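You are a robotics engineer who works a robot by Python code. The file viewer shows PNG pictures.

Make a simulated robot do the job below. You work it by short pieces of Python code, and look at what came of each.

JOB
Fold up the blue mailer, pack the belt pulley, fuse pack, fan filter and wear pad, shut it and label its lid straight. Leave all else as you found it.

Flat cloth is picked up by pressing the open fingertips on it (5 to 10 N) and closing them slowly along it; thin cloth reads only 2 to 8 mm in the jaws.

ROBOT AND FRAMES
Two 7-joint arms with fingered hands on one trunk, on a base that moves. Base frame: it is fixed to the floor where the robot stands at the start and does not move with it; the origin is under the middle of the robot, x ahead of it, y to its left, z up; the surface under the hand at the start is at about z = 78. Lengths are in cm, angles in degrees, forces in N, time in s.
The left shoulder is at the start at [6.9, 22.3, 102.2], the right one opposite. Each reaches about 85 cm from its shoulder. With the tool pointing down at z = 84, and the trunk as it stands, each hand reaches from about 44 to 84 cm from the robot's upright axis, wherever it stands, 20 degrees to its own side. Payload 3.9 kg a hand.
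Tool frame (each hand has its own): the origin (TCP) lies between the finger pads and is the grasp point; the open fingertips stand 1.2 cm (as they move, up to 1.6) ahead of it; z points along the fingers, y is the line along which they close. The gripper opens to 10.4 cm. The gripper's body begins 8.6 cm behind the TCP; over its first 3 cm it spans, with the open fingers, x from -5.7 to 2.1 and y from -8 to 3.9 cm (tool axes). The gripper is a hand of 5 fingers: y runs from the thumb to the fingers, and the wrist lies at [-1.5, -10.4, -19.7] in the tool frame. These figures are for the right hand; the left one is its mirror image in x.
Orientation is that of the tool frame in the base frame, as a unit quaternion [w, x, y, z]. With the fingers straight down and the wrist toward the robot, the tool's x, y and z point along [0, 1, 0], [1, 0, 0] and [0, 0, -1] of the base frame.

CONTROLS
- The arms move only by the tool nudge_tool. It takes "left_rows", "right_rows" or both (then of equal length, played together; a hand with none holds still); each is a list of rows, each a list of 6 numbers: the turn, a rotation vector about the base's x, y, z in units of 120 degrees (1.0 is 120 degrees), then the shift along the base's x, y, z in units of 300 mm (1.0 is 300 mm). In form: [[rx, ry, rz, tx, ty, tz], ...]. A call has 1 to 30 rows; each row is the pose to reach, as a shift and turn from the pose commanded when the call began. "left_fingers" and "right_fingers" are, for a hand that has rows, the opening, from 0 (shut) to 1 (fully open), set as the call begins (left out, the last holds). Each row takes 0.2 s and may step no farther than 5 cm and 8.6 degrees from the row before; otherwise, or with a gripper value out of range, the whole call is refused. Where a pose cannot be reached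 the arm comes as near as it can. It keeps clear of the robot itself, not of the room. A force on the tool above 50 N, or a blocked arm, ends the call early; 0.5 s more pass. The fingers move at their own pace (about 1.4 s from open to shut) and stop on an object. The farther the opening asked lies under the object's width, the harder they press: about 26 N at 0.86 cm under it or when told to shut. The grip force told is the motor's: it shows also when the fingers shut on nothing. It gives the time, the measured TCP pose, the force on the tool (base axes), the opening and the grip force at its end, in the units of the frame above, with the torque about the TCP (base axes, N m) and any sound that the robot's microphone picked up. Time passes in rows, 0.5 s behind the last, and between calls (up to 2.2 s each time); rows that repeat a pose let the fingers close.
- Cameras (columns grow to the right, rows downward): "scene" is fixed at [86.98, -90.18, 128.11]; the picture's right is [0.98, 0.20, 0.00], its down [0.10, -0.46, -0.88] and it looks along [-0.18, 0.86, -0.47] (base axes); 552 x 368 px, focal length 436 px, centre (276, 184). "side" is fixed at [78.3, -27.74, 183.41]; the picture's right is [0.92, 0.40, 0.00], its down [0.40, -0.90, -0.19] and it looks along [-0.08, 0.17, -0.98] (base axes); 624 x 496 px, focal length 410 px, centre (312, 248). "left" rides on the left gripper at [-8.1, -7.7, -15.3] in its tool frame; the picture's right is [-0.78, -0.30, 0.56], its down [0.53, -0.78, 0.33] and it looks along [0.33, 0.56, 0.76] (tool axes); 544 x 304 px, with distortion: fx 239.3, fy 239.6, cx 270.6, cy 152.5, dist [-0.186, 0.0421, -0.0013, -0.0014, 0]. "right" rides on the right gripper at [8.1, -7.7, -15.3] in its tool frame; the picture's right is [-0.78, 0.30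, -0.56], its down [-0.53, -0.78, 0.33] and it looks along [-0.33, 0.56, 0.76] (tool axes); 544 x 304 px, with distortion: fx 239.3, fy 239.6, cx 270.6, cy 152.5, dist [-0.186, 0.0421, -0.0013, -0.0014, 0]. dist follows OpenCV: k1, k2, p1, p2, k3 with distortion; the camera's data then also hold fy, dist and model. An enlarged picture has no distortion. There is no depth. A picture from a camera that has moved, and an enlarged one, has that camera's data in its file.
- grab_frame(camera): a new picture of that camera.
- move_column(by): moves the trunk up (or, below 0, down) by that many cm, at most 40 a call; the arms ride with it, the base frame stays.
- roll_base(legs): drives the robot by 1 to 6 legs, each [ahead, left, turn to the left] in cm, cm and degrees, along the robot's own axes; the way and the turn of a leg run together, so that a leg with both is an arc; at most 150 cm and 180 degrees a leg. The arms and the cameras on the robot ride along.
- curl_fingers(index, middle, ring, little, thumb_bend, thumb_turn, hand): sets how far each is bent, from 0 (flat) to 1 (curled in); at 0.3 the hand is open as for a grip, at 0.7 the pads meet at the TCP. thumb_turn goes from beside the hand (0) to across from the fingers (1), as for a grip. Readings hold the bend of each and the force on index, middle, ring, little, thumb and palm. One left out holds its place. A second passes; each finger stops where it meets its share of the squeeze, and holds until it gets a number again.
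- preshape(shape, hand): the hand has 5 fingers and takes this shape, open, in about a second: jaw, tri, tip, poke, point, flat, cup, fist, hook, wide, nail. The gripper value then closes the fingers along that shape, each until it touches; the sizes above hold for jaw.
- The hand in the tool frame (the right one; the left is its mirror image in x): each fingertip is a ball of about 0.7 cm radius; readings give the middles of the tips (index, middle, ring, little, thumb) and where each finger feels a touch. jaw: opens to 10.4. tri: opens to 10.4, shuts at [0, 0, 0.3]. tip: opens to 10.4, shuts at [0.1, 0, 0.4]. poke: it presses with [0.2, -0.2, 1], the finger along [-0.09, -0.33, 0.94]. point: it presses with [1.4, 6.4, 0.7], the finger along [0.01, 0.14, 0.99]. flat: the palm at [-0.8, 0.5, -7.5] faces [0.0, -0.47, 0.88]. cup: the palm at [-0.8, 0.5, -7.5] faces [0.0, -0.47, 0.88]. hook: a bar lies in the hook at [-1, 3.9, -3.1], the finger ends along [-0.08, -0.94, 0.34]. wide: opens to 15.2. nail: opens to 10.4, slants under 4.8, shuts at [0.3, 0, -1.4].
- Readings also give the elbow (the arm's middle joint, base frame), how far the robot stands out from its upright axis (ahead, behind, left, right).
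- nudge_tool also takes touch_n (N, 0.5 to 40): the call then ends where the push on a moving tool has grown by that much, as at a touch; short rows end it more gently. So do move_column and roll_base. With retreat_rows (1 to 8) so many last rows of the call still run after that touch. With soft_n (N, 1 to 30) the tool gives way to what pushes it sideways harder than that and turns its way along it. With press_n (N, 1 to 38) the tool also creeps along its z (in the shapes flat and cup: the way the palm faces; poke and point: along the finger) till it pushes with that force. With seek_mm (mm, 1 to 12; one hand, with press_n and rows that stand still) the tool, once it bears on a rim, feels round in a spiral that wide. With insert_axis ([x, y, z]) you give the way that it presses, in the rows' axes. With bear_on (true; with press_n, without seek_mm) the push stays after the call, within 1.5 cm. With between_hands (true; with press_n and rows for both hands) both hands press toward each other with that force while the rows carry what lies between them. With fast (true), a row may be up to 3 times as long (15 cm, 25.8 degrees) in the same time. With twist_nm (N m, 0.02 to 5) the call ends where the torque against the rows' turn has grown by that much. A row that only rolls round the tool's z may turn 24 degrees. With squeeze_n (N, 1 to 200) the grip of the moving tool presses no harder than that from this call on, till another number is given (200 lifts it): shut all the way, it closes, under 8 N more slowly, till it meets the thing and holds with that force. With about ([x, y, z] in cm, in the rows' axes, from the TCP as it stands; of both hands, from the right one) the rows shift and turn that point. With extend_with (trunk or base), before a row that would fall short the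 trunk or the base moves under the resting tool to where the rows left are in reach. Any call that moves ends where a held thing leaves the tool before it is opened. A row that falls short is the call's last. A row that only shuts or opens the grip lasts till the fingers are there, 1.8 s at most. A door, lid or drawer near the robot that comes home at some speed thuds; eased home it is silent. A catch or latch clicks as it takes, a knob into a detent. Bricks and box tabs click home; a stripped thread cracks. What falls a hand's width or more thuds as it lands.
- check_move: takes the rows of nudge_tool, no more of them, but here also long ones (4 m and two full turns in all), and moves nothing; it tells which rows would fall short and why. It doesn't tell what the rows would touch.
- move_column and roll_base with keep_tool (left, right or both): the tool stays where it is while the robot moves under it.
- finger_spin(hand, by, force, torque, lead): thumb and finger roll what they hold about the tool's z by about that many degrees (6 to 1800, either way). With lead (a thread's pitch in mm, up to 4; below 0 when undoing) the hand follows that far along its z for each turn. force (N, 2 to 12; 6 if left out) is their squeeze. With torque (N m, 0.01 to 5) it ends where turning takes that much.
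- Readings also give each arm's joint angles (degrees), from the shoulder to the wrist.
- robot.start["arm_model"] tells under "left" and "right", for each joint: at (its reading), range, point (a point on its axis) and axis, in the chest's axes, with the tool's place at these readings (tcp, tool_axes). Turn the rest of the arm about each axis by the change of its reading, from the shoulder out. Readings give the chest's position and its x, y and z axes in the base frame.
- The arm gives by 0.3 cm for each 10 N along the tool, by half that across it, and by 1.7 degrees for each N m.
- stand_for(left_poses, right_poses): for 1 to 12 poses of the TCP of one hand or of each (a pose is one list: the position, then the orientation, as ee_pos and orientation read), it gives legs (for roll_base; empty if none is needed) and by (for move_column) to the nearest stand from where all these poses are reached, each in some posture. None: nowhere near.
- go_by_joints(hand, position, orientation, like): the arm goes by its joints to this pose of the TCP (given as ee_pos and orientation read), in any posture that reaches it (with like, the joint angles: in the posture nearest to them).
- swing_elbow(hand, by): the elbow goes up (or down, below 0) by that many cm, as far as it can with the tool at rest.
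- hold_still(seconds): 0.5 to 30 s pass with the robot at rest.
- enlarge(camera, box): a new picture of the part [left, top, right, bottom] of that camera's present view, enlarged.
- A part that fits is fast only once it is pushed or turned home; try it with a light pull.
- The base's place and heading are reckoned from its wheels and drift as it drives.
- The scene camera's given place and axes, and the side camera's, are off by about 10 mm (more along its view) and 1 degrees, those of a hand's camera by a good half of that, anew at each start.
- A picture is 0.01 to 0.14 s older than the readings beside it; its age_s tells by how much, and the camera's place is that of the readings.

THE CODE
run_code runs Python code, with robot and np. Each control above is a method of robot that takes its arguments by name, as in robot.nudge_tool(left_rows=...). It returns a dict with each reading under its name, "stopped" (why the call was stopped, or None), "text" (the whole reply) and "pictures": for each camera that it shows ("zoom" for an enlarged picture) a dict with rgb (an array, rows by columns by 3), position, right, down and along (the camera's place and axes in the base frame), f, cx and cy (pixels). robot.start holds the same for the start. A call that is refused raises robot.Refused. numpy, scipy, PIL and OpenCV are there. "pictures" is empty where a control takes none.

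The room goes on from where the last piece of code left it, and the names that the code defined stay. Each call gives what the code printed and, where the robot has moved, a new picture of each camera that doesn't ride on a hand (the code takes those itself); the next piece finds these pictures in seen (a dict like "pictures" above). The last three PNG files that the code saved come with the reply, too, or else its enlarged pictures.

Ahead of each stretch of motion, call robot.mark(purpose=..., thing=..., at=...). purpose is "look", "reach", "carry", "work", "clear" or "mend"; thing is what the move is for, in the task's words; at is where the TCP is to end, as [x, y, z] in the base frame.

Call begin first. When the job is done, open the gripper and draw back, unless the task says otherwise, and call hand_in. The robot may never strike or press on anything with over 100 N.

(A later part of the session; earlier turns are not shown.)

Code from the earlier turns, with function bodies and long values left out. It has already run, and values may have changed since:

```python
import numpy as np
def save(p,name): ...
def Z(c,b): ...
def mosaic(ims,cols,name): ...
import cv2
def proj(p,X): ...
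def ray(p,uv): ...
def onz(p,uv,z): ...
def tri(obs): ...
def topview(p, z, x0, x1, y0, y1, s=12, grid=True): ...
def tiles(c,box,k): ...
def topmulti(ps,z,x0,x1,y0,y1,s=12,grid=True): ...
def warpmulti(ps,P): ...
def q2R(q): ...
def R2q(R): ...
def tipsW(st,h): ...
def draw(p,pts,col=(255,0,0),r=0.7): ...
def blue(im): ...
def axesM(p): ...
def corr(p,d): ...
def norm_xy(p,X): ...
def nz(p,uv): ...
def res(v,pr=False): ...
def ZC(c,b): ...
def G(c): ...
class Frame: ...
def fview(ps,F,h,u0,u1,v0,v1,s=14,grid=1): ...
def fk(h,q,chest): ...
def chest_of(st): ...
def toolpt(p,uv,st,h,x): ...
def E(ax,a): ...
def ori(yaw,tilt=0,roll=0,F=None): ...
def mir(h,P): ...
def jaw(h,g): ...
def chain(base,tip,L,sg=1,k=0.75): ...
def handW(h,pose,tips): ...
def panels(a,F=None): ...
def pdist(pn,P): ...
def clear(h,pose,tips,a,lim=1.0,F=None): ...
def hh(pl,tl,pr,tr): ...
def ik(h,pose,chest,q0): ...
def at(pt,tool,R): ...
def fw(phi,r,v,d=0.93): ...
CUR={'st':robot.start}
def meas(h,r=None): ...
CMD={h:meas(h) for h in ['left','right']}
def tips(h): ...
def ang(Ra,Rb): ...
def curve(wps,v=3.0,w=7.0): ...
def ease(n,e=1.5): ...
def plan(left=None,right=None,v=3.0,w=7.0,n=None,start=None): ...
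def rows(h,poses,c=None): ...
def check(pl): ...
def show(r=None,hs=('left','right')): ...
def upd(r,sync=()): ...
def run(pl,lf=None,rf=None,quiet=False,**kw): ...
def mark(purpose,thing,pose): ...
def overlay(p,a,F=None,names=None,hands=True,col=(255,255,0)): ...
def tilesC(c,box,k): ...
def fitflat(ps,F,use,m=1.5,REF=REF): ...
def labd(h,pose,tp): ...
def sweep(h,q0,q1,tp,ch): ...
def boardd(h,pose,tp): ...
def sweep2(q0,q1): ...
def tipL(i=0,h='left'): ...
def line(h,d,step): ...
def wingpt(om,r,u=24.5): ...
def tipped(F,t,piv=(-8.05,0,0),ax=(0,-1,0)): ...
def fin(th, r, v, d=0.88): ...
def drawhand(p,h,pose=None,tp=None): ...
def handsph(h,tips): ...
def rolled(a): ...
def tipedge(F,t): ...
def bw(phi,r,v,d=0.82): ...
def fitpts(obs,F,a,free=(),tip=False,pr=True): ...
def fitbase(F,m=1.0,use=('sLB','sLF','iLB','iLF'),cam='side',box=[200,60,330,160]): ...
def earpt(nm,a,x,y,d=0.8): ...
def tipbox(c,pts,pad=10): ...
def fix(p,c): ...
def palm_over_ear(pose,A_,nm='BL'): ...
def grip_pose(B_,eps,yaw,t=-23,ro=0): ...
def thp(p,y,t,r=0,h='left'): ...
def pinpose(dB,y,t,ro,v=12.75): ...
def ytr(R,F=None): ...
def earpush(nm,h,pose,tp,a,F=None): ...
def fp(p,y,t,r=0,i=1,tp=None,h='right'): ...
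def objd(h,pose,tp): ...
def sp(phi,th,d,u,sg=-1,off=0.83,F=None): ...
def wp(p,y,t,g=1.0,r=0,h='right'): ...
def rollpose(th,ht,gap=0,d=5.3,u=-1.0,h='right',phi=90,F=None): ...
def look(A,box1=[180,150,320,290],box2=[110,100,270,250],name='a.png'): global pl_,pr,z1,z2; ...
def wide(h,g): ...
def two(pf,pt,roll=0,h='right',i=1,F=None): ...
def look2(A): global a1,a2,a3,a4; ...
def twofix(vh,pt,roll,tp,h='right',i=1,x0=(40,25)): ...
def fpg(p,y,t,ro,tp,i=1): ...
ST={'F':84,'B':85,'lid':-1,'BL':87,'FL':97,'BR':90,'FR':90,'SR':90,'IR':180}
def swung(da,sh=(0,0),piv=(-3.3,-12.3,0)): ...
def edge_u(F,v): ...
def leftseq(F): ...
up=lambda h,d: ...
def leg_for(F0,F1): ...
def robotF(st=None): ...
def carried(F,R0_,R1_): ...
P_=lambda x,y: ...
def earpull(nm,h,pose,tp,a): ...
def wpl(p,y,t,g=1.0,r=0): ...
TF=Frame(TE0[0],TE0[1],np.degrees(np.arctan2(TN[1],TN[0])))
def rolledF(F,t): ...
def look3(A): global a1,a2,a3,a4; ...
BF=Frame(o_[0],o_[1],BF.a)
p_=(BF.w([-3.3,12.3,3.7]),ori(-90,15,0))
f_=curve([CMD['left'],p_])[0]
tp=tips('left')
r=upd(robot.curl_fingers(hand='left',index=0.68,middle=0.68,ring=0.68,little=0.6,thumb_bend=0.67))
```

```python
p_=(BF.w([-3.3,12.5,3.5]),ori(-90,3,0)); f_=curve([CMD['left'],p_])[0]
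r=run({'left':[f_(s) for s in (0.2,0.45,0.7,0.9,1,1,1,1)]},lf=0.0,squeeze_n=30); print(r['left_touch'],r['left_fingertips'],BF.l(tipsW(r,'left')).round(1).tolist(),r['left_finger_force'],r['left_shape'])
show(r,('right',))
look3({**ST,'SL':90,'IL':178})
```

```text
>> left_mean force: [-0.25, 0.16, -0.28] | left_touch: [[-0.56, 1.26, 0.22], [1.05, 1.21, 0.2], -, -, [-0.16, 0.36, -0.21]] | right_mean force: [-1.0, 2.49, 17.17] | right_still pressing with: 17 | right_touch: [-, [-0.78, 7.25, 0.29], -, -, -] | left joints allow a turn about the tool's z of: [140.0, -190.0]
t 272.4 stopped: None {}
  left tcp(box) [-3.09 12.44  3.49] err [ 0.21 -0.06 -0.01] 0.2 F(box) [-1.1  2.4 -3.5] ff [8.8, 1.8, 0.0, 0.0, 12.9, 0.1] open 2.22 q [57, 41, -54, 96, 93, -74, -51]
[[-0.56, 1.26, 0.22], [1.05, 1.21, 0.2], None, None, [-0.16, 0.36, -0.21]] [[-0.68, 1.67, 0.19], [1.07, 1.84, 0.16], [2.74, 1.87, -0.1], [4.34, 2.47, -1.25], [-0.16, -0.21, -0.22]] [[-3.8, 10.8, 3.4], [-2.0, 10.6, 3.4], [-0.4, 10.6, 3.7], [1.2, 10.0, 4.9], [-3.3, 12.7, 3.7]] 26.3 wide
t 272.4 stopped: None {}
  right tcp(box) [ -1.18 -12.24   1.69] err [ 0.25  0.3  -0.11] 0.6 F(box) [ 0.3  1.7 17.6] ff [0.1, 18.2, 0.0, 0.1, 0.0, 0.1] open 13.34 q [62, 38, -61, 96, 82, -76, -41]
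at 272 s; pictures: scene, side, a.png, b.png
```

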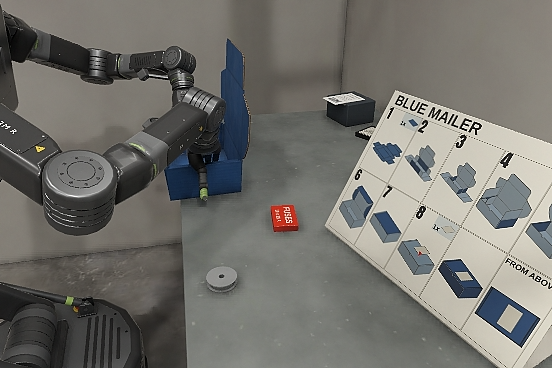

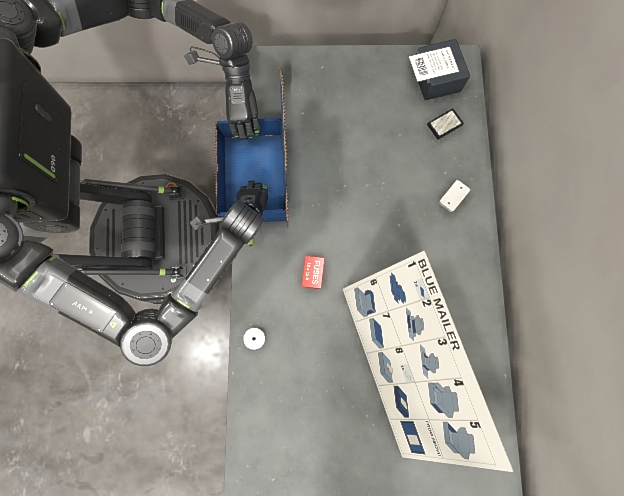

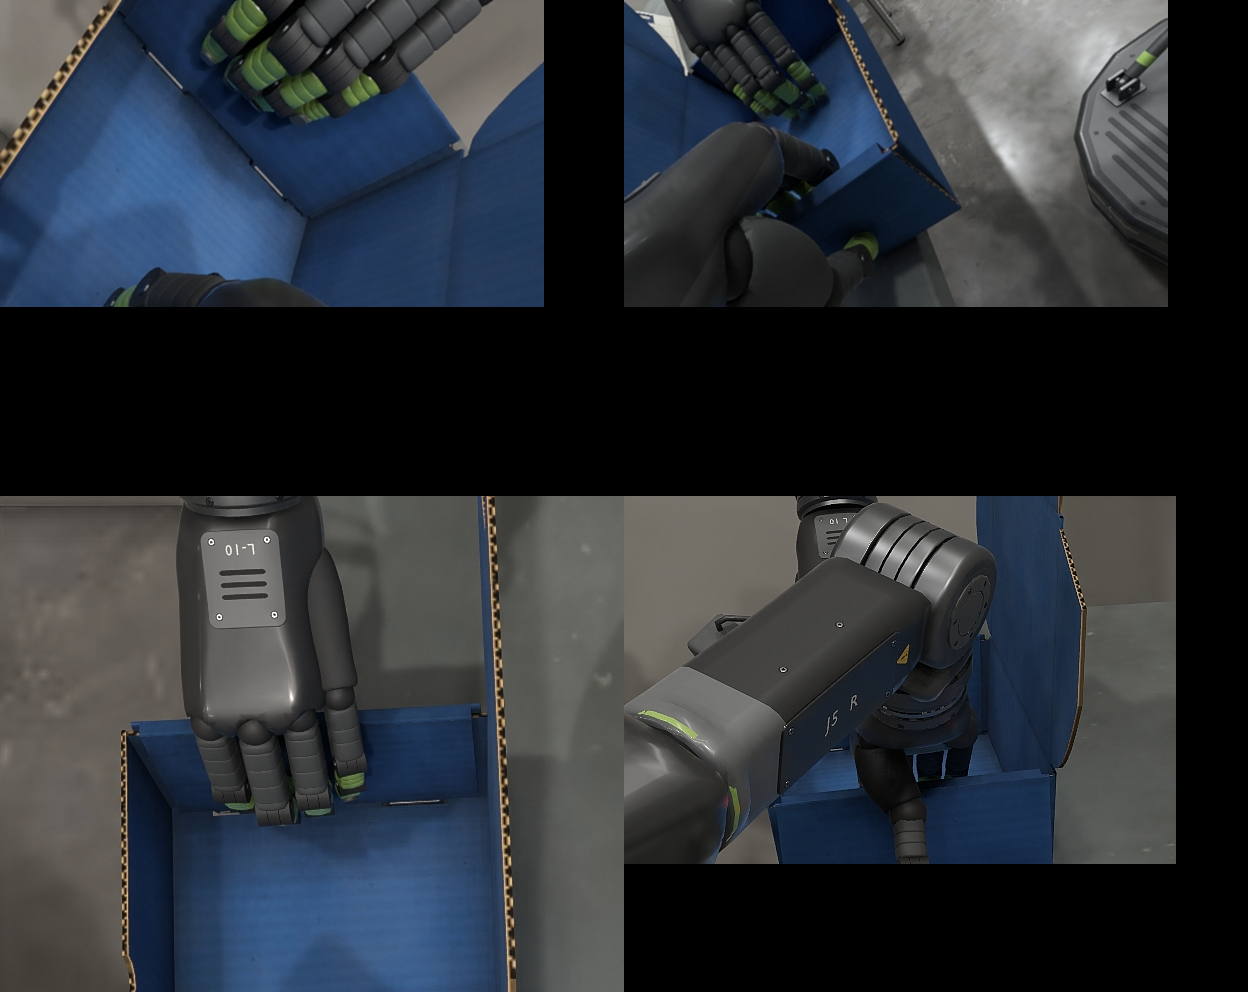

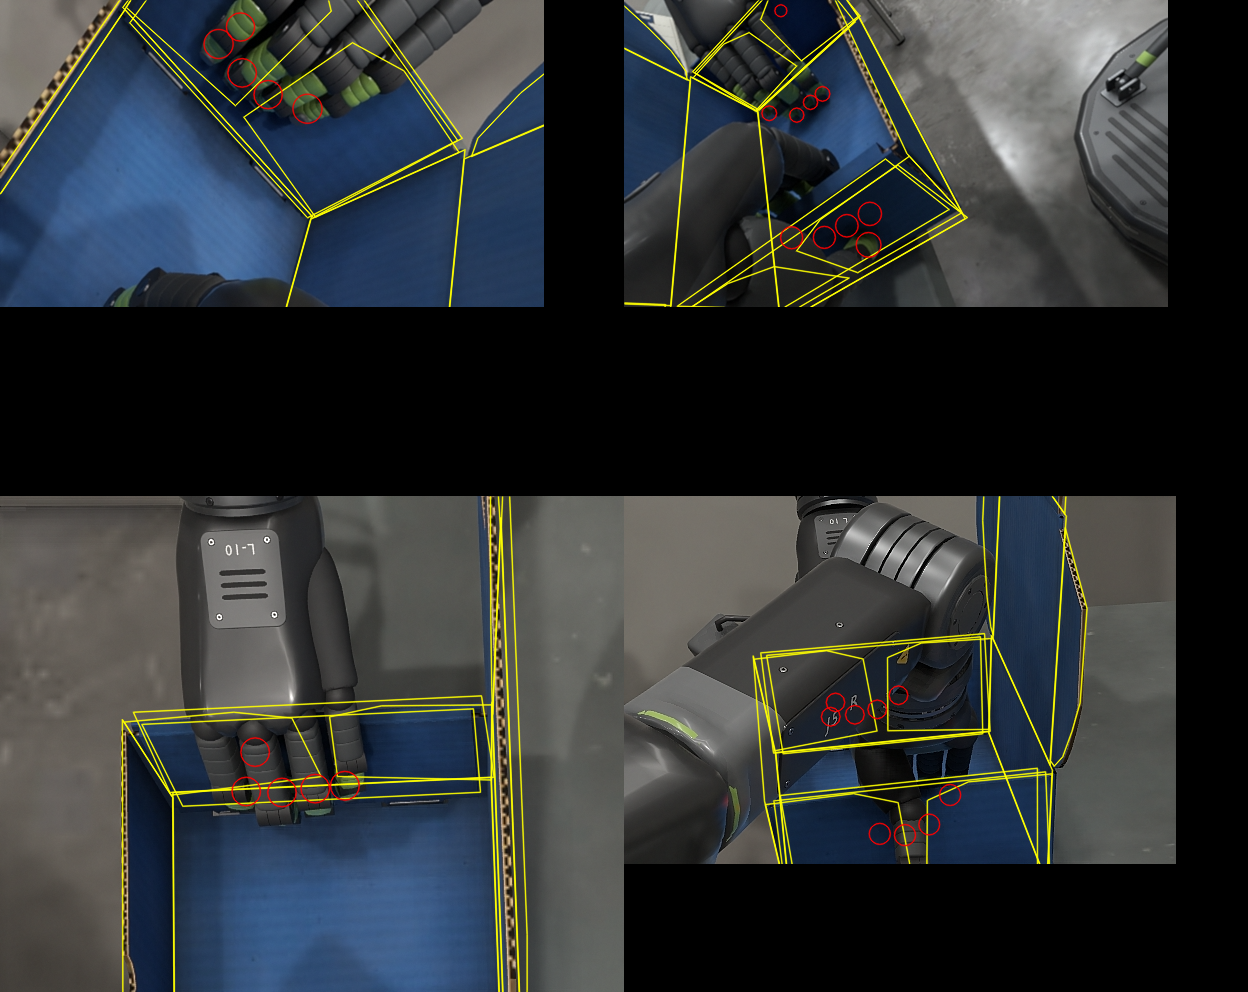

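```python
o_=BF.w([0.0,-0.55,0]); BF=Frame(o_[0],o_[1],BF.a)
CMD['left']=meas('left'); m=CMD['left']; pp=np.array([0,0.75,0.0])
tg=at(m[0]+m[1]@pp+BF.R@[0,0.2,0],pp,ori(-90,11,0))
f_=curve([m,tg])[0]; pl={'left':[f_(s) for s in (0.3,0.65,0.9,1,1,1,1,1,1,1)]}
mark('work','blue mailer (press the top of the left wall down so the tabs click)',(tg[0]-[0,0,1.9],))
r=run(pl,lf=0.0,squeeze_n=8,press_n=26,insert_axis=[0,0,-1]); print(r['left_touch'],BF.l(tipsW(r,'left')).round(1).tolist(),r['left_finger_force'],ytr(meas('left')[1]))
show(r,('right',))
look3({**ST,'SL':90,'IL':180})
```

```text
>> left_mean force: [0.07, -1.74, 16.55] | left_touch: [[-0.73, 0.83, 0.22], -, -, [4.87, 1.96, -6.43], [-0.09, 0.04, 0.19]] | right_mean force: [1.96, -1.49, 16.44] | right_still pressing with: 17 | right_touch: [-, [-0.75, 7.65, 0.13], -, -, -] | left joints allow a turn about the tool's z of: [130.0, -140.0] | heard: click, click
t 275.1 stopped: None {'heard': 'click, click'}
  left tcp(box) [-2.86 12.82  1.35] err [0. 0. 0.] 0.0 F(box) [-0.3 -3.4 21.4] ff [2.9, 0.1, 0.0, 13.1, 6.7, 0.1] open 1.48 q [51, 42, -51, 92, 99, -69, -62]
[[-0.73, 0.83, 0.22], None, None, [4.87, 1.96, -6.43], [-0.09, 0.04, 0.19]] [[-3.5, 11.3, 1.3], [-1.8, 11.2, 1.4], [-0.2, 10.9, 1.8], [1.3, 10.7, 3.2], [-2.9, 13.4, 1.1]] 8.0 [-90.6  11.    2. ]
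t 275.1 stopped: None {'heard': 'click, click'}
  right tcp(box) [ -1.19 -11.98   1.65] err [ 0.23  0.01 -0.15] 0.6 F(box) [ 1.3 -3.1 16.1] ff [0.0, 15.8, 0.0, 0.0, 0.0, 0.0] open 13.36 q [62, 39, -62, 96, 82, -76, -40]
at 275 s; pictures: scene, side, a.png, b.png
```

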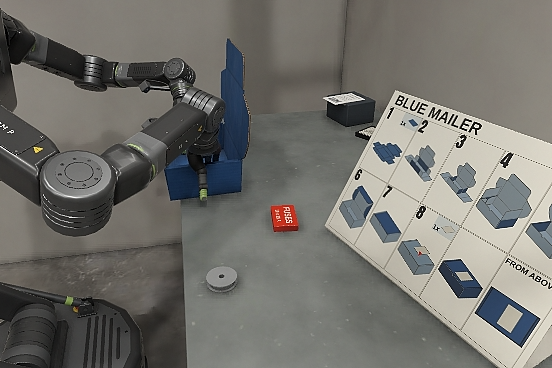

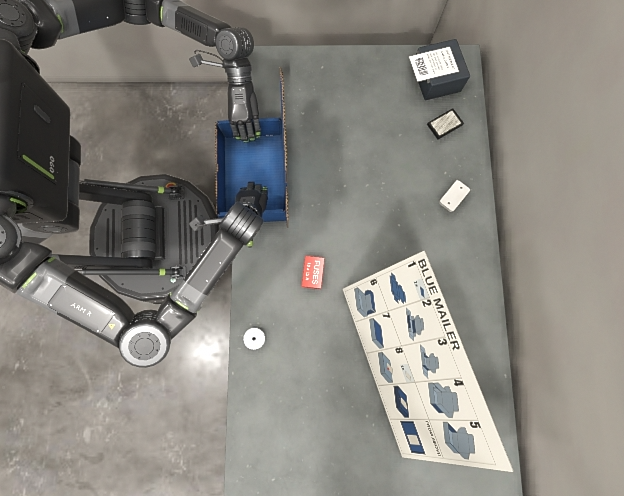

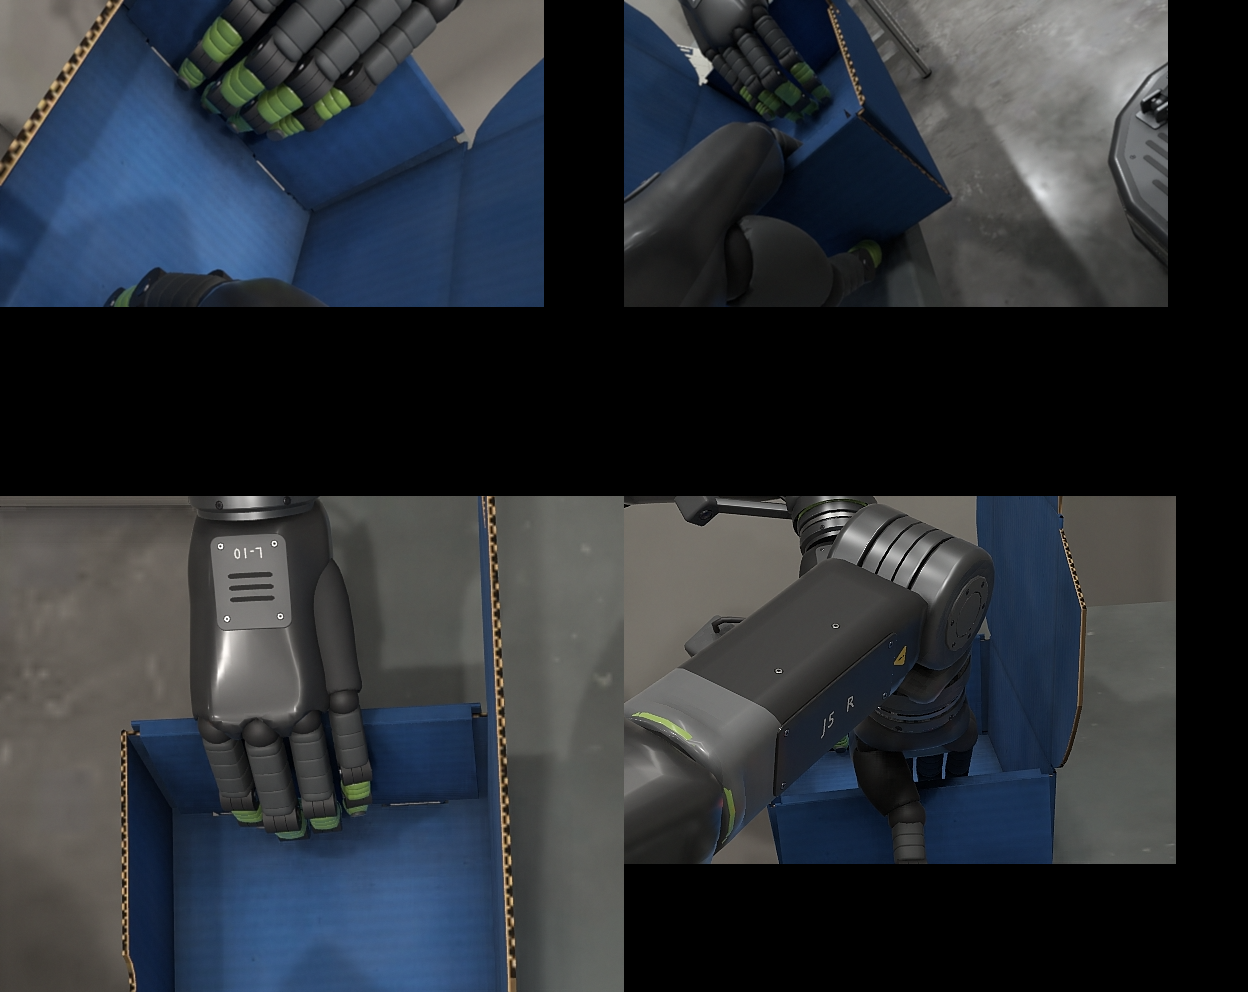

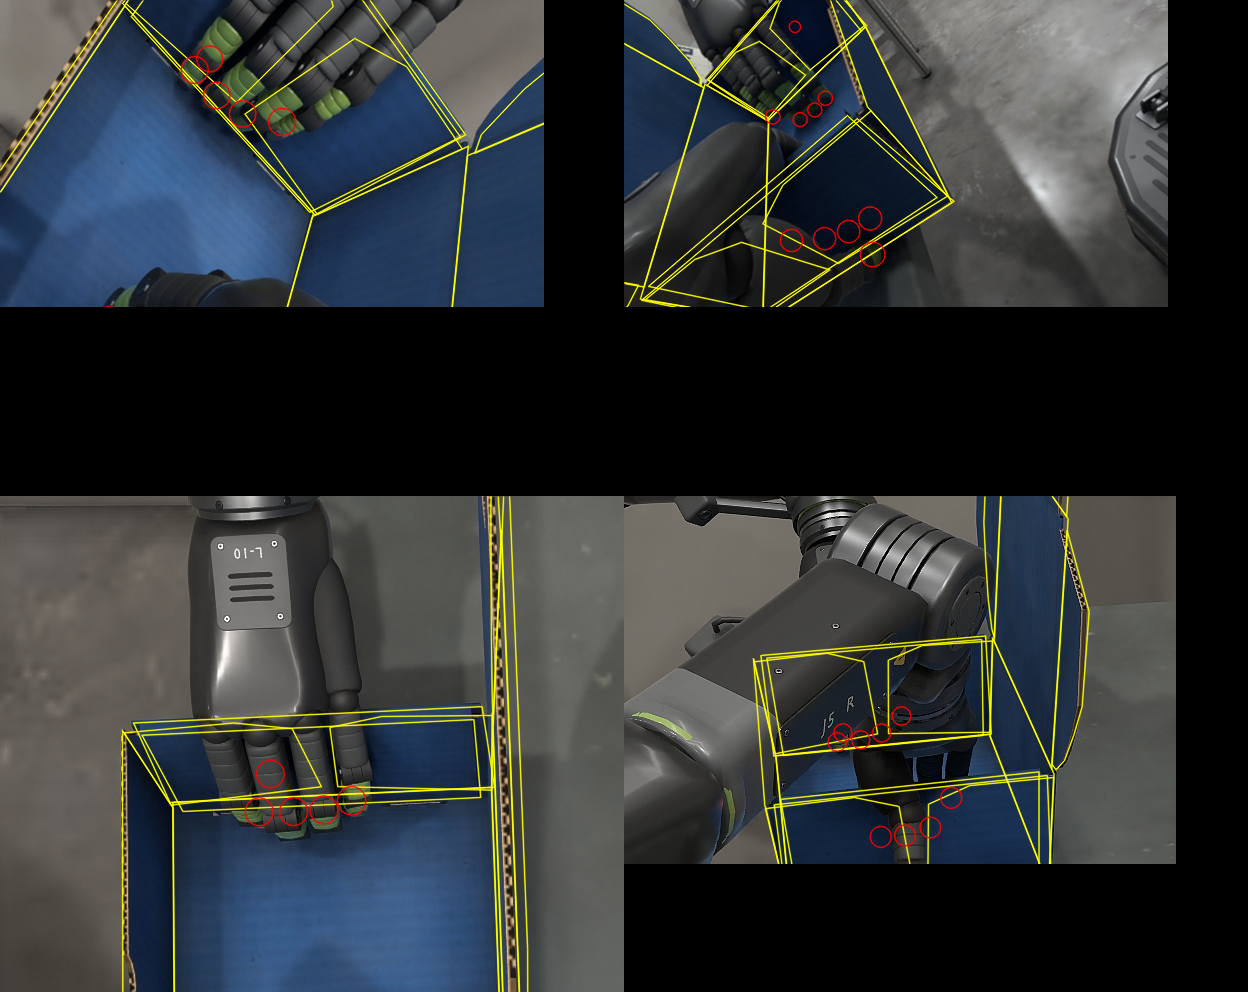

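```python
ST.update({'SL':90,'IL':180,'FL':90,'BL':90})
show()
f1=ZC('side',[285,245,341,300]); f2=ZC('scene',[252,195,318,241]); w1_=ZC('side',[427,168,483,223]); k1=ZC('side',[417,95,473,150])
mosaic([f1['rgb'],f2['rgb'],w1_['rgb'],k1['rgb']],2,'a.png')
k2=ZC('scene',[315,85,395,145]); p1_=ZC('side',[226,312,282,366]); p2_=ZC('scene',[188,255,254,301])
mosaic([k2['rgb'],p1_['rgb'],p2_['rgb']],2,'b.png')
```

```text
t 275.1 stopped: None {'heard': 'click, click'}
  left tcp(box) [-2.86 12.82  1.35] err [0. 0. 0.] 0.0 F(box) [-0.3 -3.4 21.4] ff [2.9, 0.1, 0.0, 13.1, 6.7, 0.1] open 1.48 q [51, 42, -51, 92, 99, -69, -62]
  right tcp(box) [ -1.19 -11.98   1.65] err [ 0.23  0.01 -0.15] 0.6 F(box) [ 1.3 -3.1 16.1] ff [0.0, 15.8, 0.0, 0.0, 0.0, 0.0] open 13.36 q [62, 39, -62, 96, 82, -76, -40]
at 275 s; pictures: a.png, b.png
```

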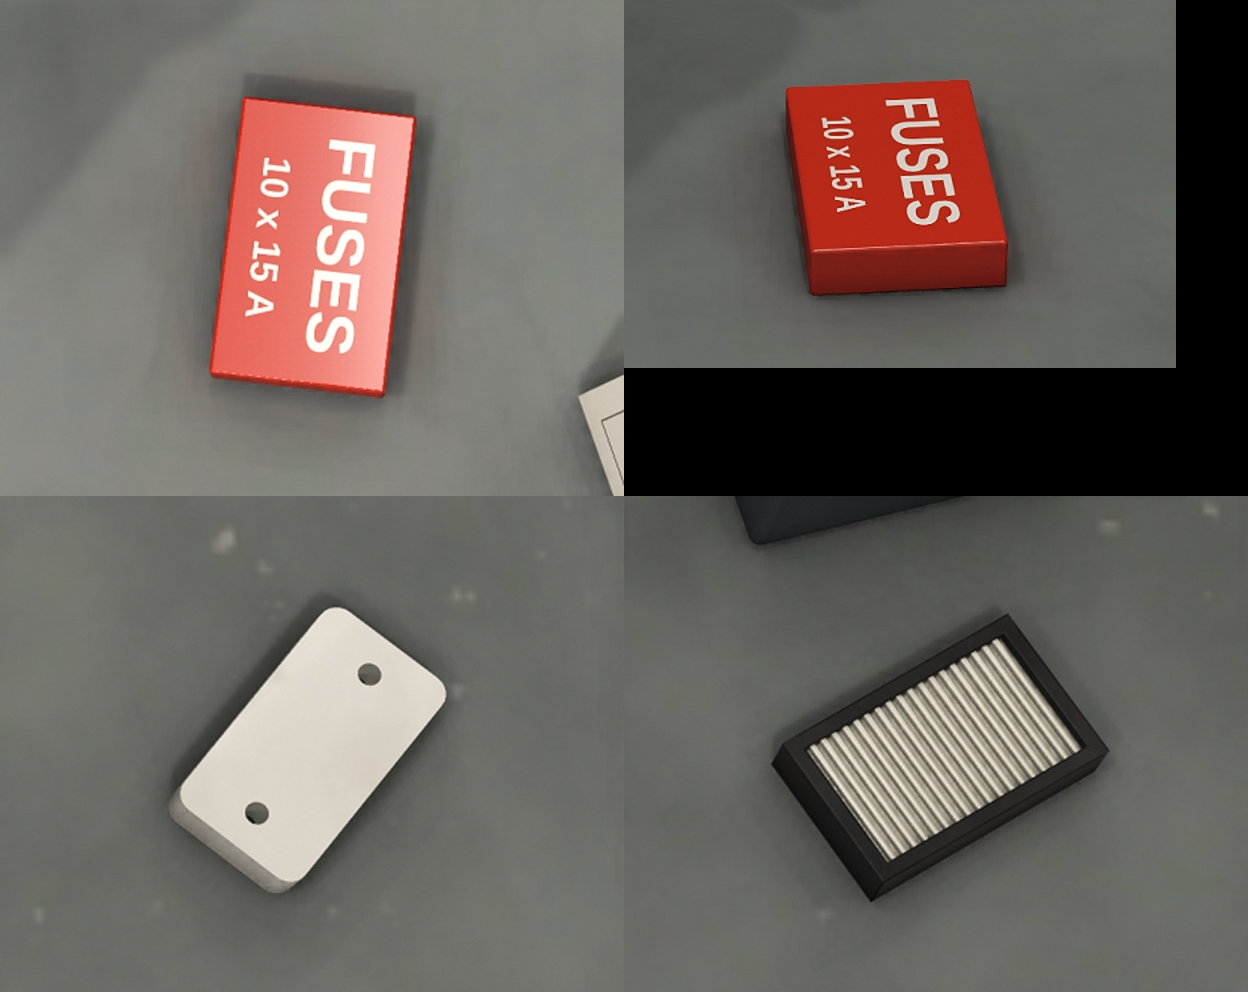

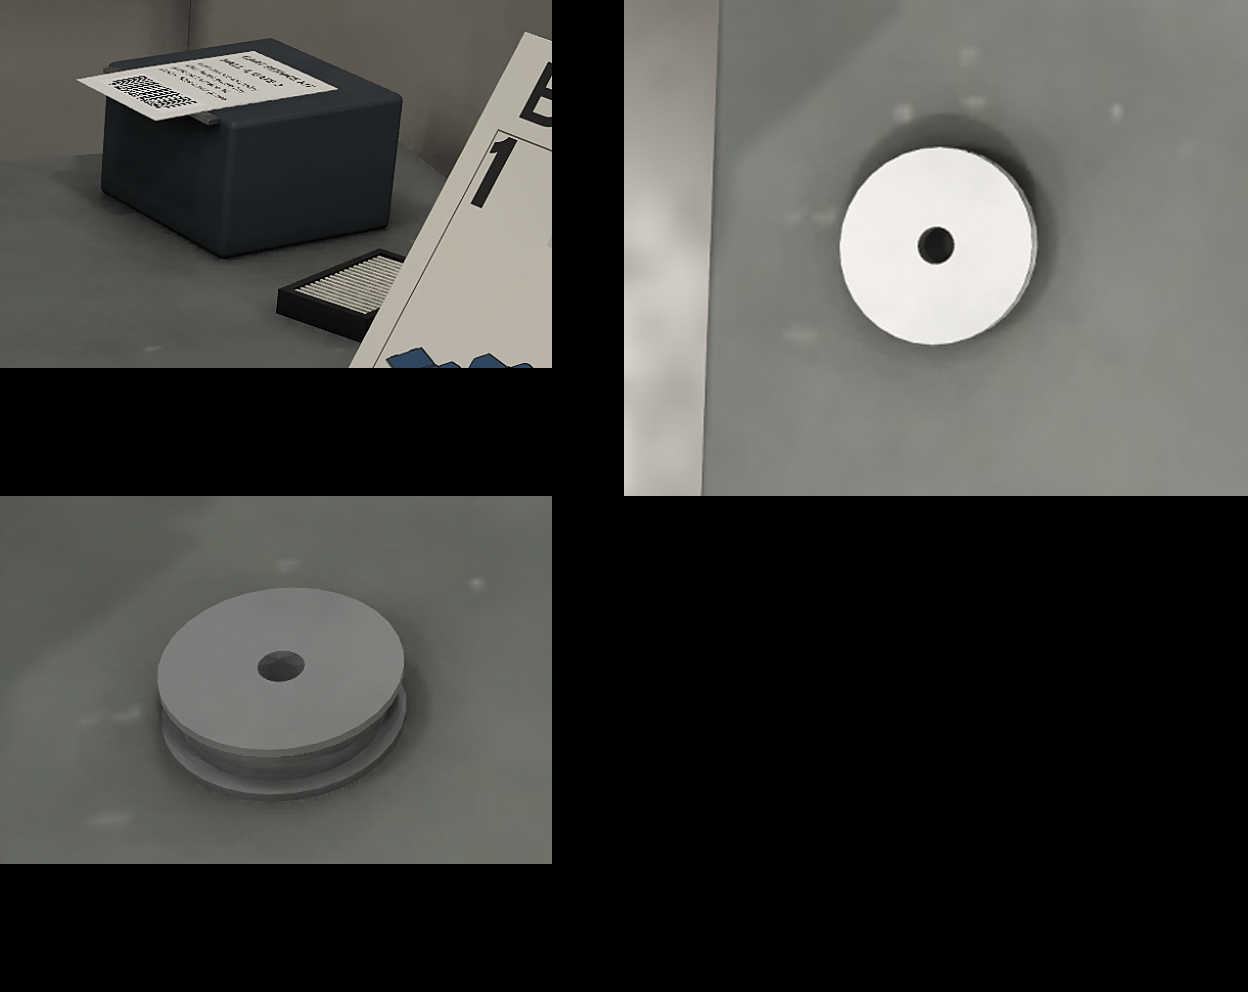

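```python
def rectinfo(C):
    C=np.array(C); c=C.mean(0); a=(C[1]-C[0]+C[2]-C[3])/2; b=(C[3]-C[0]+C[2]-C[1])/2
    return c.round(2),round(np.linalg.norm(a),2),round(np.linalg.norm(b),2),round(np.degrees(np.arctan2(a[1],a[0])),1),round(np.degrees(np.arctan2(b[1],b[0])),1)
# fuse pack: near-left, near-right, far-right, far-left (top face)
C=[tri([(f1,P_(*a)),(f2,P_(*b))]) for a,b in [((211,373),(185,250)),((384,390),(382,240)),((415,117),(345,80)),((245,98),(163,88))]]
for X,e in C: print(X.round(2),e)
FUSE=np.array([c[0] for c in C]); print('fuse',rectinfo(FUSE),TF.l(FUSE.mean(0)).round(1))
X,e=tri([(p1_,P_(312,245)),(p2_,P_(281,170))]); PUL=X; print('pulley',X.round(2),e,TF.l(X).round(1))
def height(p,top,bot):
    B_=onz(p,P_(*bot),78); zs=np.linspace(78,82,401); d=[np.linalg.norm(proj(p,np.r_[B_[:2],z])-top) for z in zs]; return zs[np.argmin(d)]-78,round(min(d),1)
print('fuse h',height(f2,P_(185,250),(187,295)),'filter h',height(k1,P_(256,381),(247,406)),height(k1,P_(159,248),(147,268)),height(k2,P_(278,290),(277,314)),'pad h',height(w1_,P_(180,301),(169,312)),height(w1_,P_(289,386),(277,397)))
for hz in (1.5,1.8):
    FIL=np.array([onz(k1,P_(*a),78+hz) for a in [(159,248),(256,381),(485,254),(383,118)]]); print('filter',rectinfo(FIL),TF.l(FIL.mean(0)).round(1))
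X,e=tri([(k1,P_(159,248)),(k2,P_(278,290))]); print(X.round(2),e); X,e=tri([(k1,P_(383,118)),(k2,P_(380,249))]); print(X.round(2),e)
for hz in (1.0,1.3):
    PAD=np.array([onz(w1_,P_(*a),78+hz) for a in [(173,303),(291,393),(454,195),(334,104)]]); print('pad',rectinfo(PAD),TF.l(PAD.mean(0)).round(1))
print('box',TF.l(BF.o).round(1),BF.a-TF.a,'robot',TF.l(robotF().o).round(1),robotF().a-TF.a)
```

```text
[ 70.93 -17.93  79.5 ] [array([-2.1, -0.6]), array([2.4, 0.2])]
[ 75.6  -16.33  79.46] [array([-0.6, -0.2]), array([0.7, 0.1])]
[73.21 -8.84 79.44] [array([0.4, 0.1]), array([-0.5,  0.1])]
[ 68.53 -10.37  79.44] [array([-0.7, -0.2]), array([0.7, 0.1])]
fuse (array([ 72.07, -13.37,  79.46]), np.float64(4.93), np.float64(7.9), np.float64(18.5), np.float64(107.6)) [ 21.6 -30.6   1.5]
pulley [ 65.68 -34.65  79.48] [array([-0.2, -0.1]), array([0.2, 0.1])] [  7.1 -47.3   1.5]
fuse h (np.float64(1.3700000000000045), np.float64(2.1)) filter h (np.float64(1.4399999999999977), np.float64(6.0)) (np.float64(1.269999999999996), np.float64(1.0)) (np.float64(1.269999999999996), np.float64(1.3)) pad h (np.float64(1.0699999999999932), np.float64(0.2)) (np.float64(1.0900000000000034), np.float64(0.4))
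filter (array([88.1 , 39.63, 79.5 ]), np.float64(5.26), np.float64(8.36), np.float64(-33.9), np.float64(55.3)) [58.1 11.1  1.5]
filter (array([88.07, 39.44, 79.8 ]), np.float64(5.24), np.float64(8.33), np.float64(-33.9), np.float64(55.3)) [58.  10.9  1.8]
[83.57 37.75 79.31] [array([-0.5, -0.2]), array([0.3, 0. ])]
[88.29 44.68 79.33] [array([0.8, 0.2]), array([-0.4,  0. ])]
pad (array([97.93, 21.18, 79.  ]), np.float64(4.35), np.float64(8.06), np.float64(-15.6), np.float64(74.3)) [59.4 -9.8  1. ]
pad (array([97.87, 21.04, 79.3 ]), np.float64(4.34), np.float64(8.03), np.float64(-15.6), np.float64(74.3)) [59.3 -9.9  1.3]
box [ 5.6 -4.3  0. ] 3.080641911314423 robot [-42.4  -8.    0. ] 5.360641911314421
at 275 s; pictures: none, as the robot has not moved
```

```python
OBJ={'pulley':(PUL,2.8),'fuse':(FUSE.mean(0),4.8),'filter':(np.array([88.1,39.7,79.3]),5.0),'pad':(np.array([97.92,21.15,79.1]),4.6)}
for h in ('left','right'): CMD[h]=meas(h)
d=BF.R@np.array([9.0,0,0]); fr=[0,0.06,0.22,0.45,0.68,0.87,0.97,1]
pl={'left':[(CMD['left'][0]+d*s+[0,0,1.15],CMD['left'][1]) for s in fr],'right':[(CMD['right'][0]+d*s+[0,0,0.62],CMD['right'][1]) for s in fr]}
c=check(pl)
if 'every row is in reach' in c['text']:
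    mark('carry','blue mailer (slide it fully onto the table)',pl['left'][-1])
    r=run(pl,lf=0.0,squeeze_n=20,quiet=True)
    o_=BF.w([9,0,0]); BF=Frame(o_[0],o_[1],BF.a)
    for h in ('left','right'): CMD[h]=meas(h); print(BF.l(tipsW(r,h)).round(1).tolist(),ytr(CMD[h][1]))
    show(r); look(ST,[210,70,370,250],[150,30,330,230])
```

```text
check: every row is in reach
left fingertips at the last pose, as now bent (base frame): [[45.9, 16.7, 78.9], [47.5, 17.4, 79.0], [49.0, 17.9, 79.3], [50.5, 18.5, 80.6], [45.4, 18.8, 78.7]]
right fingertips at the last pose, as now bent (base frame): [[55.0, 2.8, 78.6], [56.5, 3.6, 78.5], [57.9, 4.5, 78.8], [59.2, 5.2, 80.8], [62.4, -9.6, 81.7]]
  >> left_touch: [[-0.63, 0.9, 0.19], [1.06, 0.95, 0.21], [2.73, 0.85, -0.17], [4.8, 2.0, -6.43], [-0.18, 0.05, 0.17]] | right_touch: [-, [-0.78, 7.92, 0.08], -, -, -] | left joints allow a turn about the tool's z of: [60.0, -240.0] | right joints allow a turn about the tool's z of: [220.0, -60.0]
[[-3.6, 11.6, 1.4], [-1.9, 11.7, 1.3], [-0.3, 11.6, 1.7], [1.3, 11.0, 3.0], [-3.1, 13.5, 1.1]] [-90.8  10.8   1.2]
[[-2.1, -4.6, 1.1], [-0.5, -4.5, 1.0], [1.2, -4.4, 1.3], [2.7, -4.4, 3.4], [-1.2, -19.1, 3.9]] [ 91.5 -10.9  -0.3]
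t 277.2 stopped: None {}
  left tcp(box) [-3.   13.07  1.36] err [0. 0. 0.] 0.0 F(box) [-4.5 -2.6  3.8] ff [8.8, 2.5, 1.6, 7.9, 16.1, 0.1] open 1.34 q [61, 29, -51, 66, 99, -77, -73]
  right tcp(box) [ -1.41 -11.96   1.82] err [0. 0. 0.] 0.0 F(box) [-1.5  1.3  7.7] ff [0.0, 8.0, 0.1, 0.0, 0.0, 0.1] open 13.34 q [69, 27, -61, 70, 84, -80, -54]
at 277 s; pictures: scene, side, a.png
```

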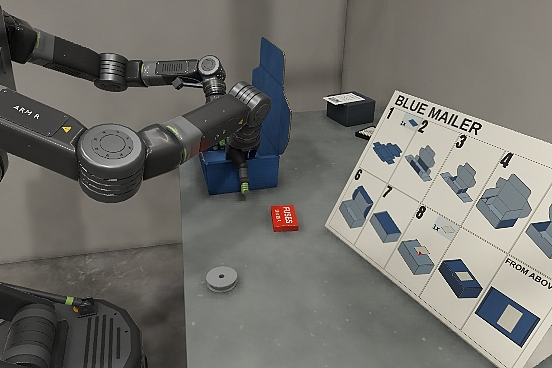

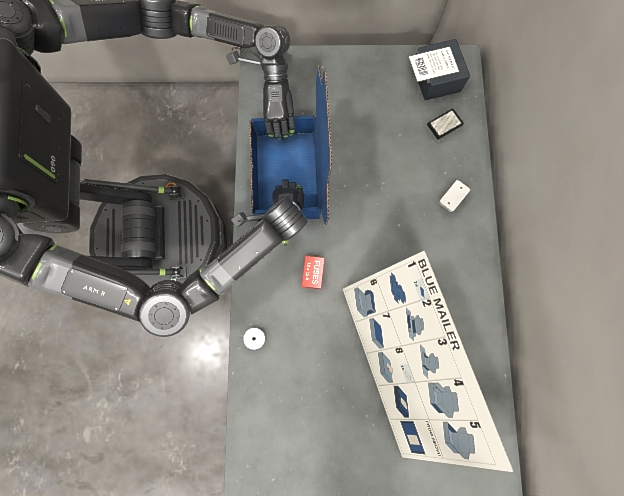

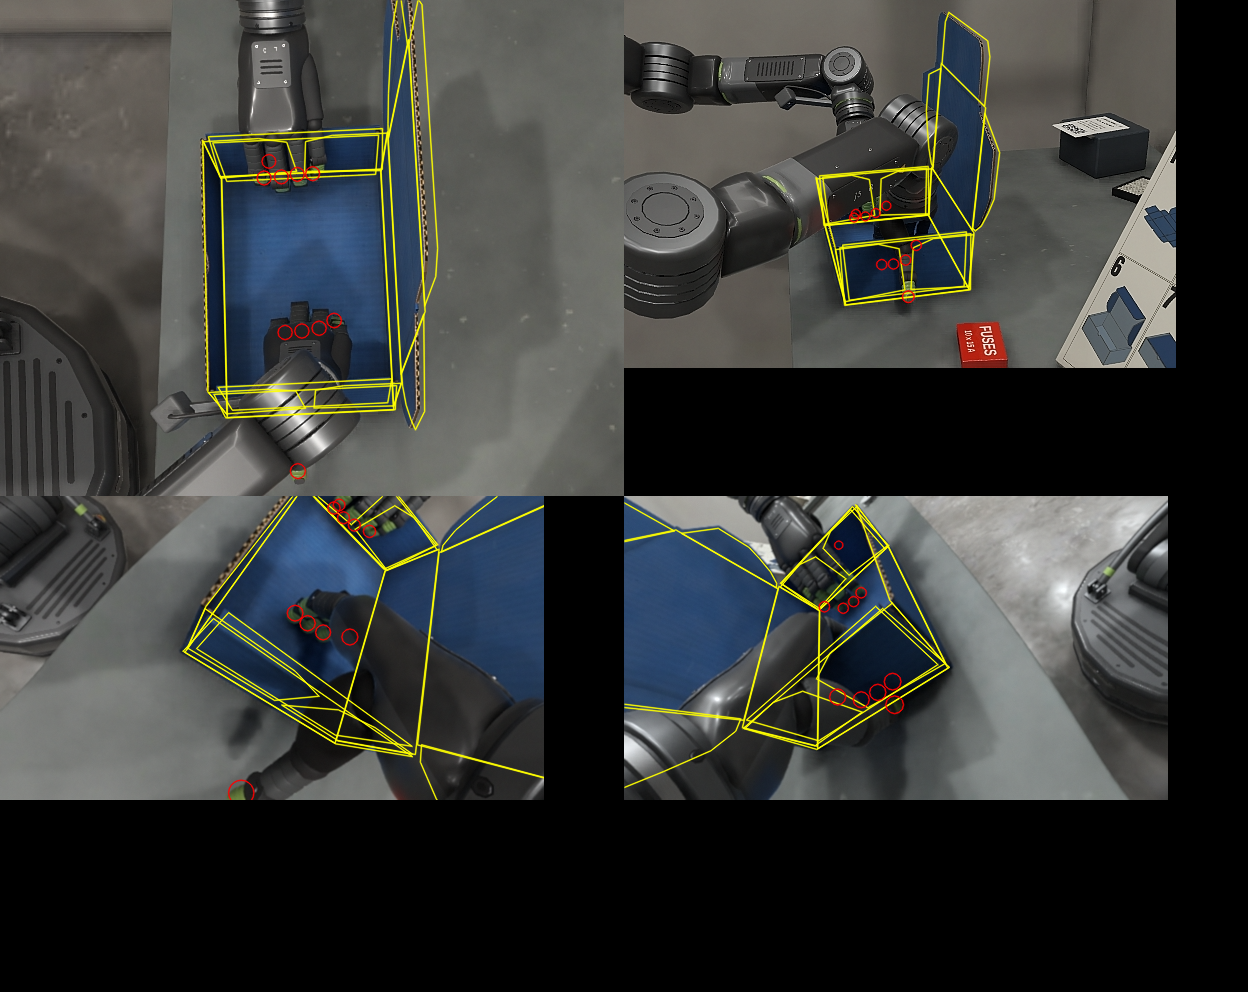

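```python
m=meas('right'); CMD['right']=(m[0]-[0,0,0.35],m[1]); g=0.52; tp=wide('right',g)
def grasp_pose(c,hz,yaw,off=(-0.3,0),h='right',tilt=0,roll=0):
    R_=ori(yaw,tilt,roll); return at(np.r_[c[:2],78+hz],mir(h,[off[0],off[1],0]),R_)
pre=grasp_pose(PUL,6.0,76)
wR=[(BF.w([-1.6,-12.2,7.0]),ori(90,-5)),(BF.w([-2.2,-14.0,11.6]),ori(88,0)),(BF.w([-3.8,-22,12.2]),ori(84,0)),pre]
pl=plan(right=wR,v=3.6); q=np.array(CUR['st']['right_joint angles']); ch=chest_of(CUR['st'])
for p_ in pl['right']:
    q,er=ik('right',p_,ch,q); print(BF.l(p_[0]).round(1),clear('right',p_,tp,ST,1.5),objd('right',p_,tp),q.round())
c=check(pl)
if 'every row is in reach' in c['text']:
    mark('reach','belt pulley',grasp_pose(PUL,1.3,76))
    r=run(pl,rf=g,squeeze_n=14); CMD['right']=meas('right'); print(r['right_fingertips'],ytr(CMD['right'][1]))
    pr=ZC('right',[150,130,400,304]); s2=ZC('scene',[170,200,290,310]); s1=ZC('side',[200,290,300,380])
    def circ(p,c,rad,z):
        a=np.linspace(0,2*np.pi,40); im=np.ascontiguousarray(p['rgb']).copy(); Q=np.stack([c[0]+rad*np.cos(a),c[1]+rad*np.sin(a),np.full(40,z)],1)
        cv2.polylines(im,[np.round(proj(p,Q)*8).astype(np.int32)],True,(255,255,0),1,cv2.LINE_AA,3); return draw({**p,'rgb':im},tipsW(CUR['st'],'right'))
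    mosaic([circ(pr,PUL,2.6,79.5),circ(s2,PUL,2.6,79.5),circ(s1,PUL,2.6,79.5)],2,'a.png')
```

```text
[ -1.4 -12.    2.7] {'base': ('middle3', 0.39), 'SR': ('thumb1', 1.42), 'table': ('middle3', 0.65)} {} [ 69.  27. -60.  70.  85. -81. -55.]
[ -1.6 -12.1   6.2] {} {} [ 71.  29. -57.  72.  88. -82. -53.]
[ -1.9 -12.9  10.1] {} {} [ 72.  32. -54.  75.  92. -83. -52.]
[ -2.4 -14.9  11.8] {} {} [ 71.  36. -52.  78.  94. -84. -50.]
[ -3.1 -18.4  12.1] {} {} [ 70.  41. -50.  80.  96. -85. -51.]
[ -3.9 -22.2  12.2] {} {} [ 68.  46. -49.  81.  98. -85. -53.]
[ -4.7 -25.6  12. ] {} {} [ 66.  50. -47.  83. 100. -85. -54.]
[ -5.6 -28.9  11.5] {} {} [ 64.  55. -46.  83. 101. -85. -57.]
[ -6.6 -32.2  10.7] {} {} [ 62.  59. -45.  83. 103. -85. -60.]
[ -7.5 -35.5   9.6] {} {} [ 59.  62. -43.  82. 105. -84. -64.]
[ -8.6 -38.7   8.3] {} {} [ 55.  66. -43.  80. 107. -83. -68.]
[ -9.7 -41.9   6.6] {} {'pulley': 3.5} [ 52.  69. -42.  77. 110. -82. -74.]
[-10.1 -42.9   6. ] {} {'pulley': 3.2} [ 51.  70. -42.  76. 111. -81. -75.]
check: every row is in reach
right fingertips at the last pose, as now bent (base frame): [[63.3, -27.8, 84.5], [64.9, -27.3, 84.4], [66.6, -27.0, 84.7], [68.2, -27.0, 86.7], [67.2, -42.1, 84.8]]
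  >> left_touch: [[-0.5, 1.0, 0.14], [1.13, 0.88, 0.15], [2.73, 0.89, -0.09], [4.99, 1.74, -6.52], [0.09, -0.06, 0.19]] | right joints allow a turn about the tool's z of: [220.0, -110.0]
t 281.0 stopped: None {}
  right tcp(box) [ -9.83 -43.01   6.03] err [ 0.29 -0.08  0.03] 1.2 F(box) [ 0.5  0.4 -0.5] ff [0.0, 0.0, 0.0, 0.0, 0.0, 0.0] open 7.91 q [51, 70, -42, 77, 110, -82, -74]
[[0.56, 4.59, 0.47], [-1.02, 4.61, 0.42], [-2.62, 4.64, -0.01], [-4.31, 4.74, -1.57], [-0.02, -4.82, 0.31]] [75.8 -1.1  0.5]
at 281 s; pictures: scene, side, a.png
```

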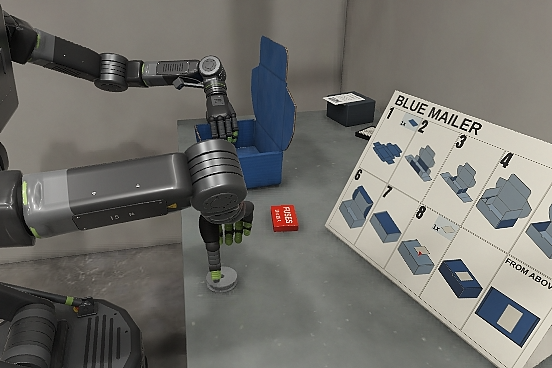

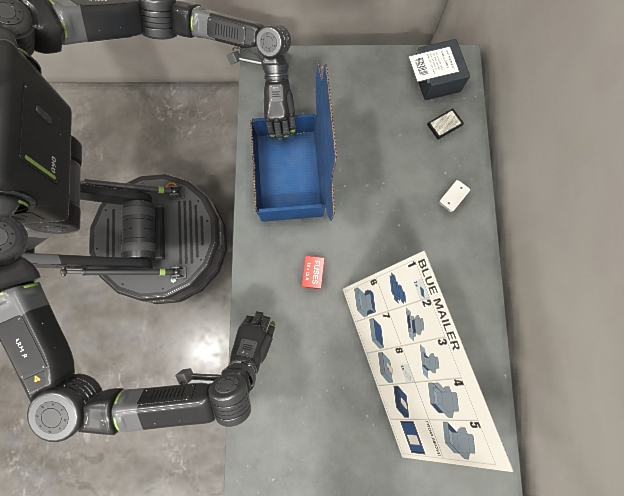

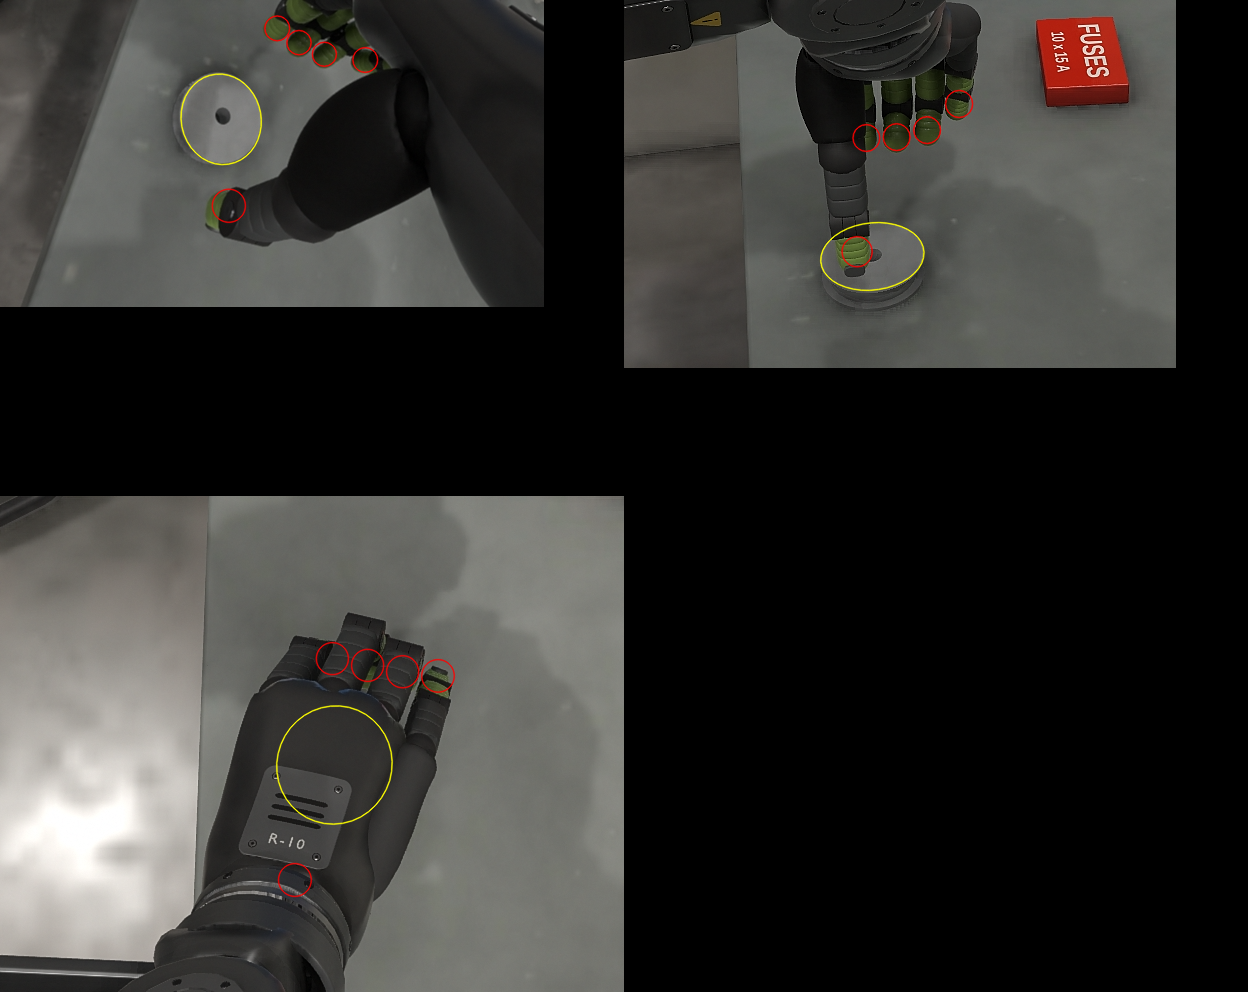

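```python
gp=grasp_pose(PUL,1.38,76); pl=plan(right=[gp],v=1.8)
r=run(pl)
if not r['stopped'] and np.linalg.norm(r['right_wrist_force'])<6:
    r=run({'right':[CMD['right']]},rf=0.0,squeeze_n=14)
print(r['right_touch'],r['right_fingertips'],r['right_finger_force'],BF.l(tipsW(r,'right')).round(1).tolist())
pr=ZC('right',[150,130,400,304]); s2=ZC('scene',[180,225,270,305]); mosaic([pr['rgb'],s2['rgb']],2,'a.png')
```

```text
>> left_touch: [[-0.44, 1.0, 0.34], [1.14, 0.96, 0.24], [2.66, 0.84, -0.06], [4.97, 1.8, -6.5], [0.09, 0.01, 0.22]] | right joints allow a turn about the tool's z of: [220.0, -110.0]
t 282.3 stopped: None {}
  right tcp(box) [-10.4  -43.01   1.54] err [-0.28 -0.07  0.16] 0.3 F(box) [ 0.5  0.2 -0.9] ff [0.1, 0.0, 0.0, 0.0, 0.0, 0.0] open 7.91 q [45, 69, -42, 76, 110, -76, -78]
  >> left_mean force: [-0.16, 0.11, 4.6] | left_touch: [[-0.62, 0.99, 0.19], [1.05, 0.87, 0.18], [2.77, 0.97, -0.14], [4.98, 1.81, -6.54], [-0.04, 0.06, 0.25]] | right_mean force: [-0.05, 0.03, -0.3] | right_touch: [[0.53, 2.06, 0.23], [-0.98, 2.36, 0.08], [-2.46, 1.96, -0.01], -, [-0.07, -2.47, -0.02]] | right joints allow a turn about the tool's z of: [220.0, -110.0]
t 284.3 stopped: None {}
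  right tcp(box) [-10.31 -42.99   1.42] err [-0.19 -0.05  0.04] 0.3 F(box) [-0.2 -0.2 -0.5] ff [4.7, 3.3, 1.8, 0.1, 9.2, 0.1] open 3.84 q [45, 69, -42, 76, 110, -76, -78]
[[0.53, 2.06, 0.23], [-0.98, 2.36, 0.08], [-2.46, 1.96, -0.01], None, [-0.07, -2.47, -0.02]] [[0.55, 2.29, 0.37], [-1.14, 2.71, 0.45], [-2.78, 2.33, 0.04], [-4.24, 2.25, -1.18], [0.14, -2.7, 0.32]] 13.9 [[-10.3, -40.6, 1.0], [-8.5, -40.6, 1.0], [-7.0, -41.4, 1.4], [-5.7, -41.8, 2.6], [-11.1, -45.6, 1.1]]
at 284 s; pictures: scene, side, a.png
```

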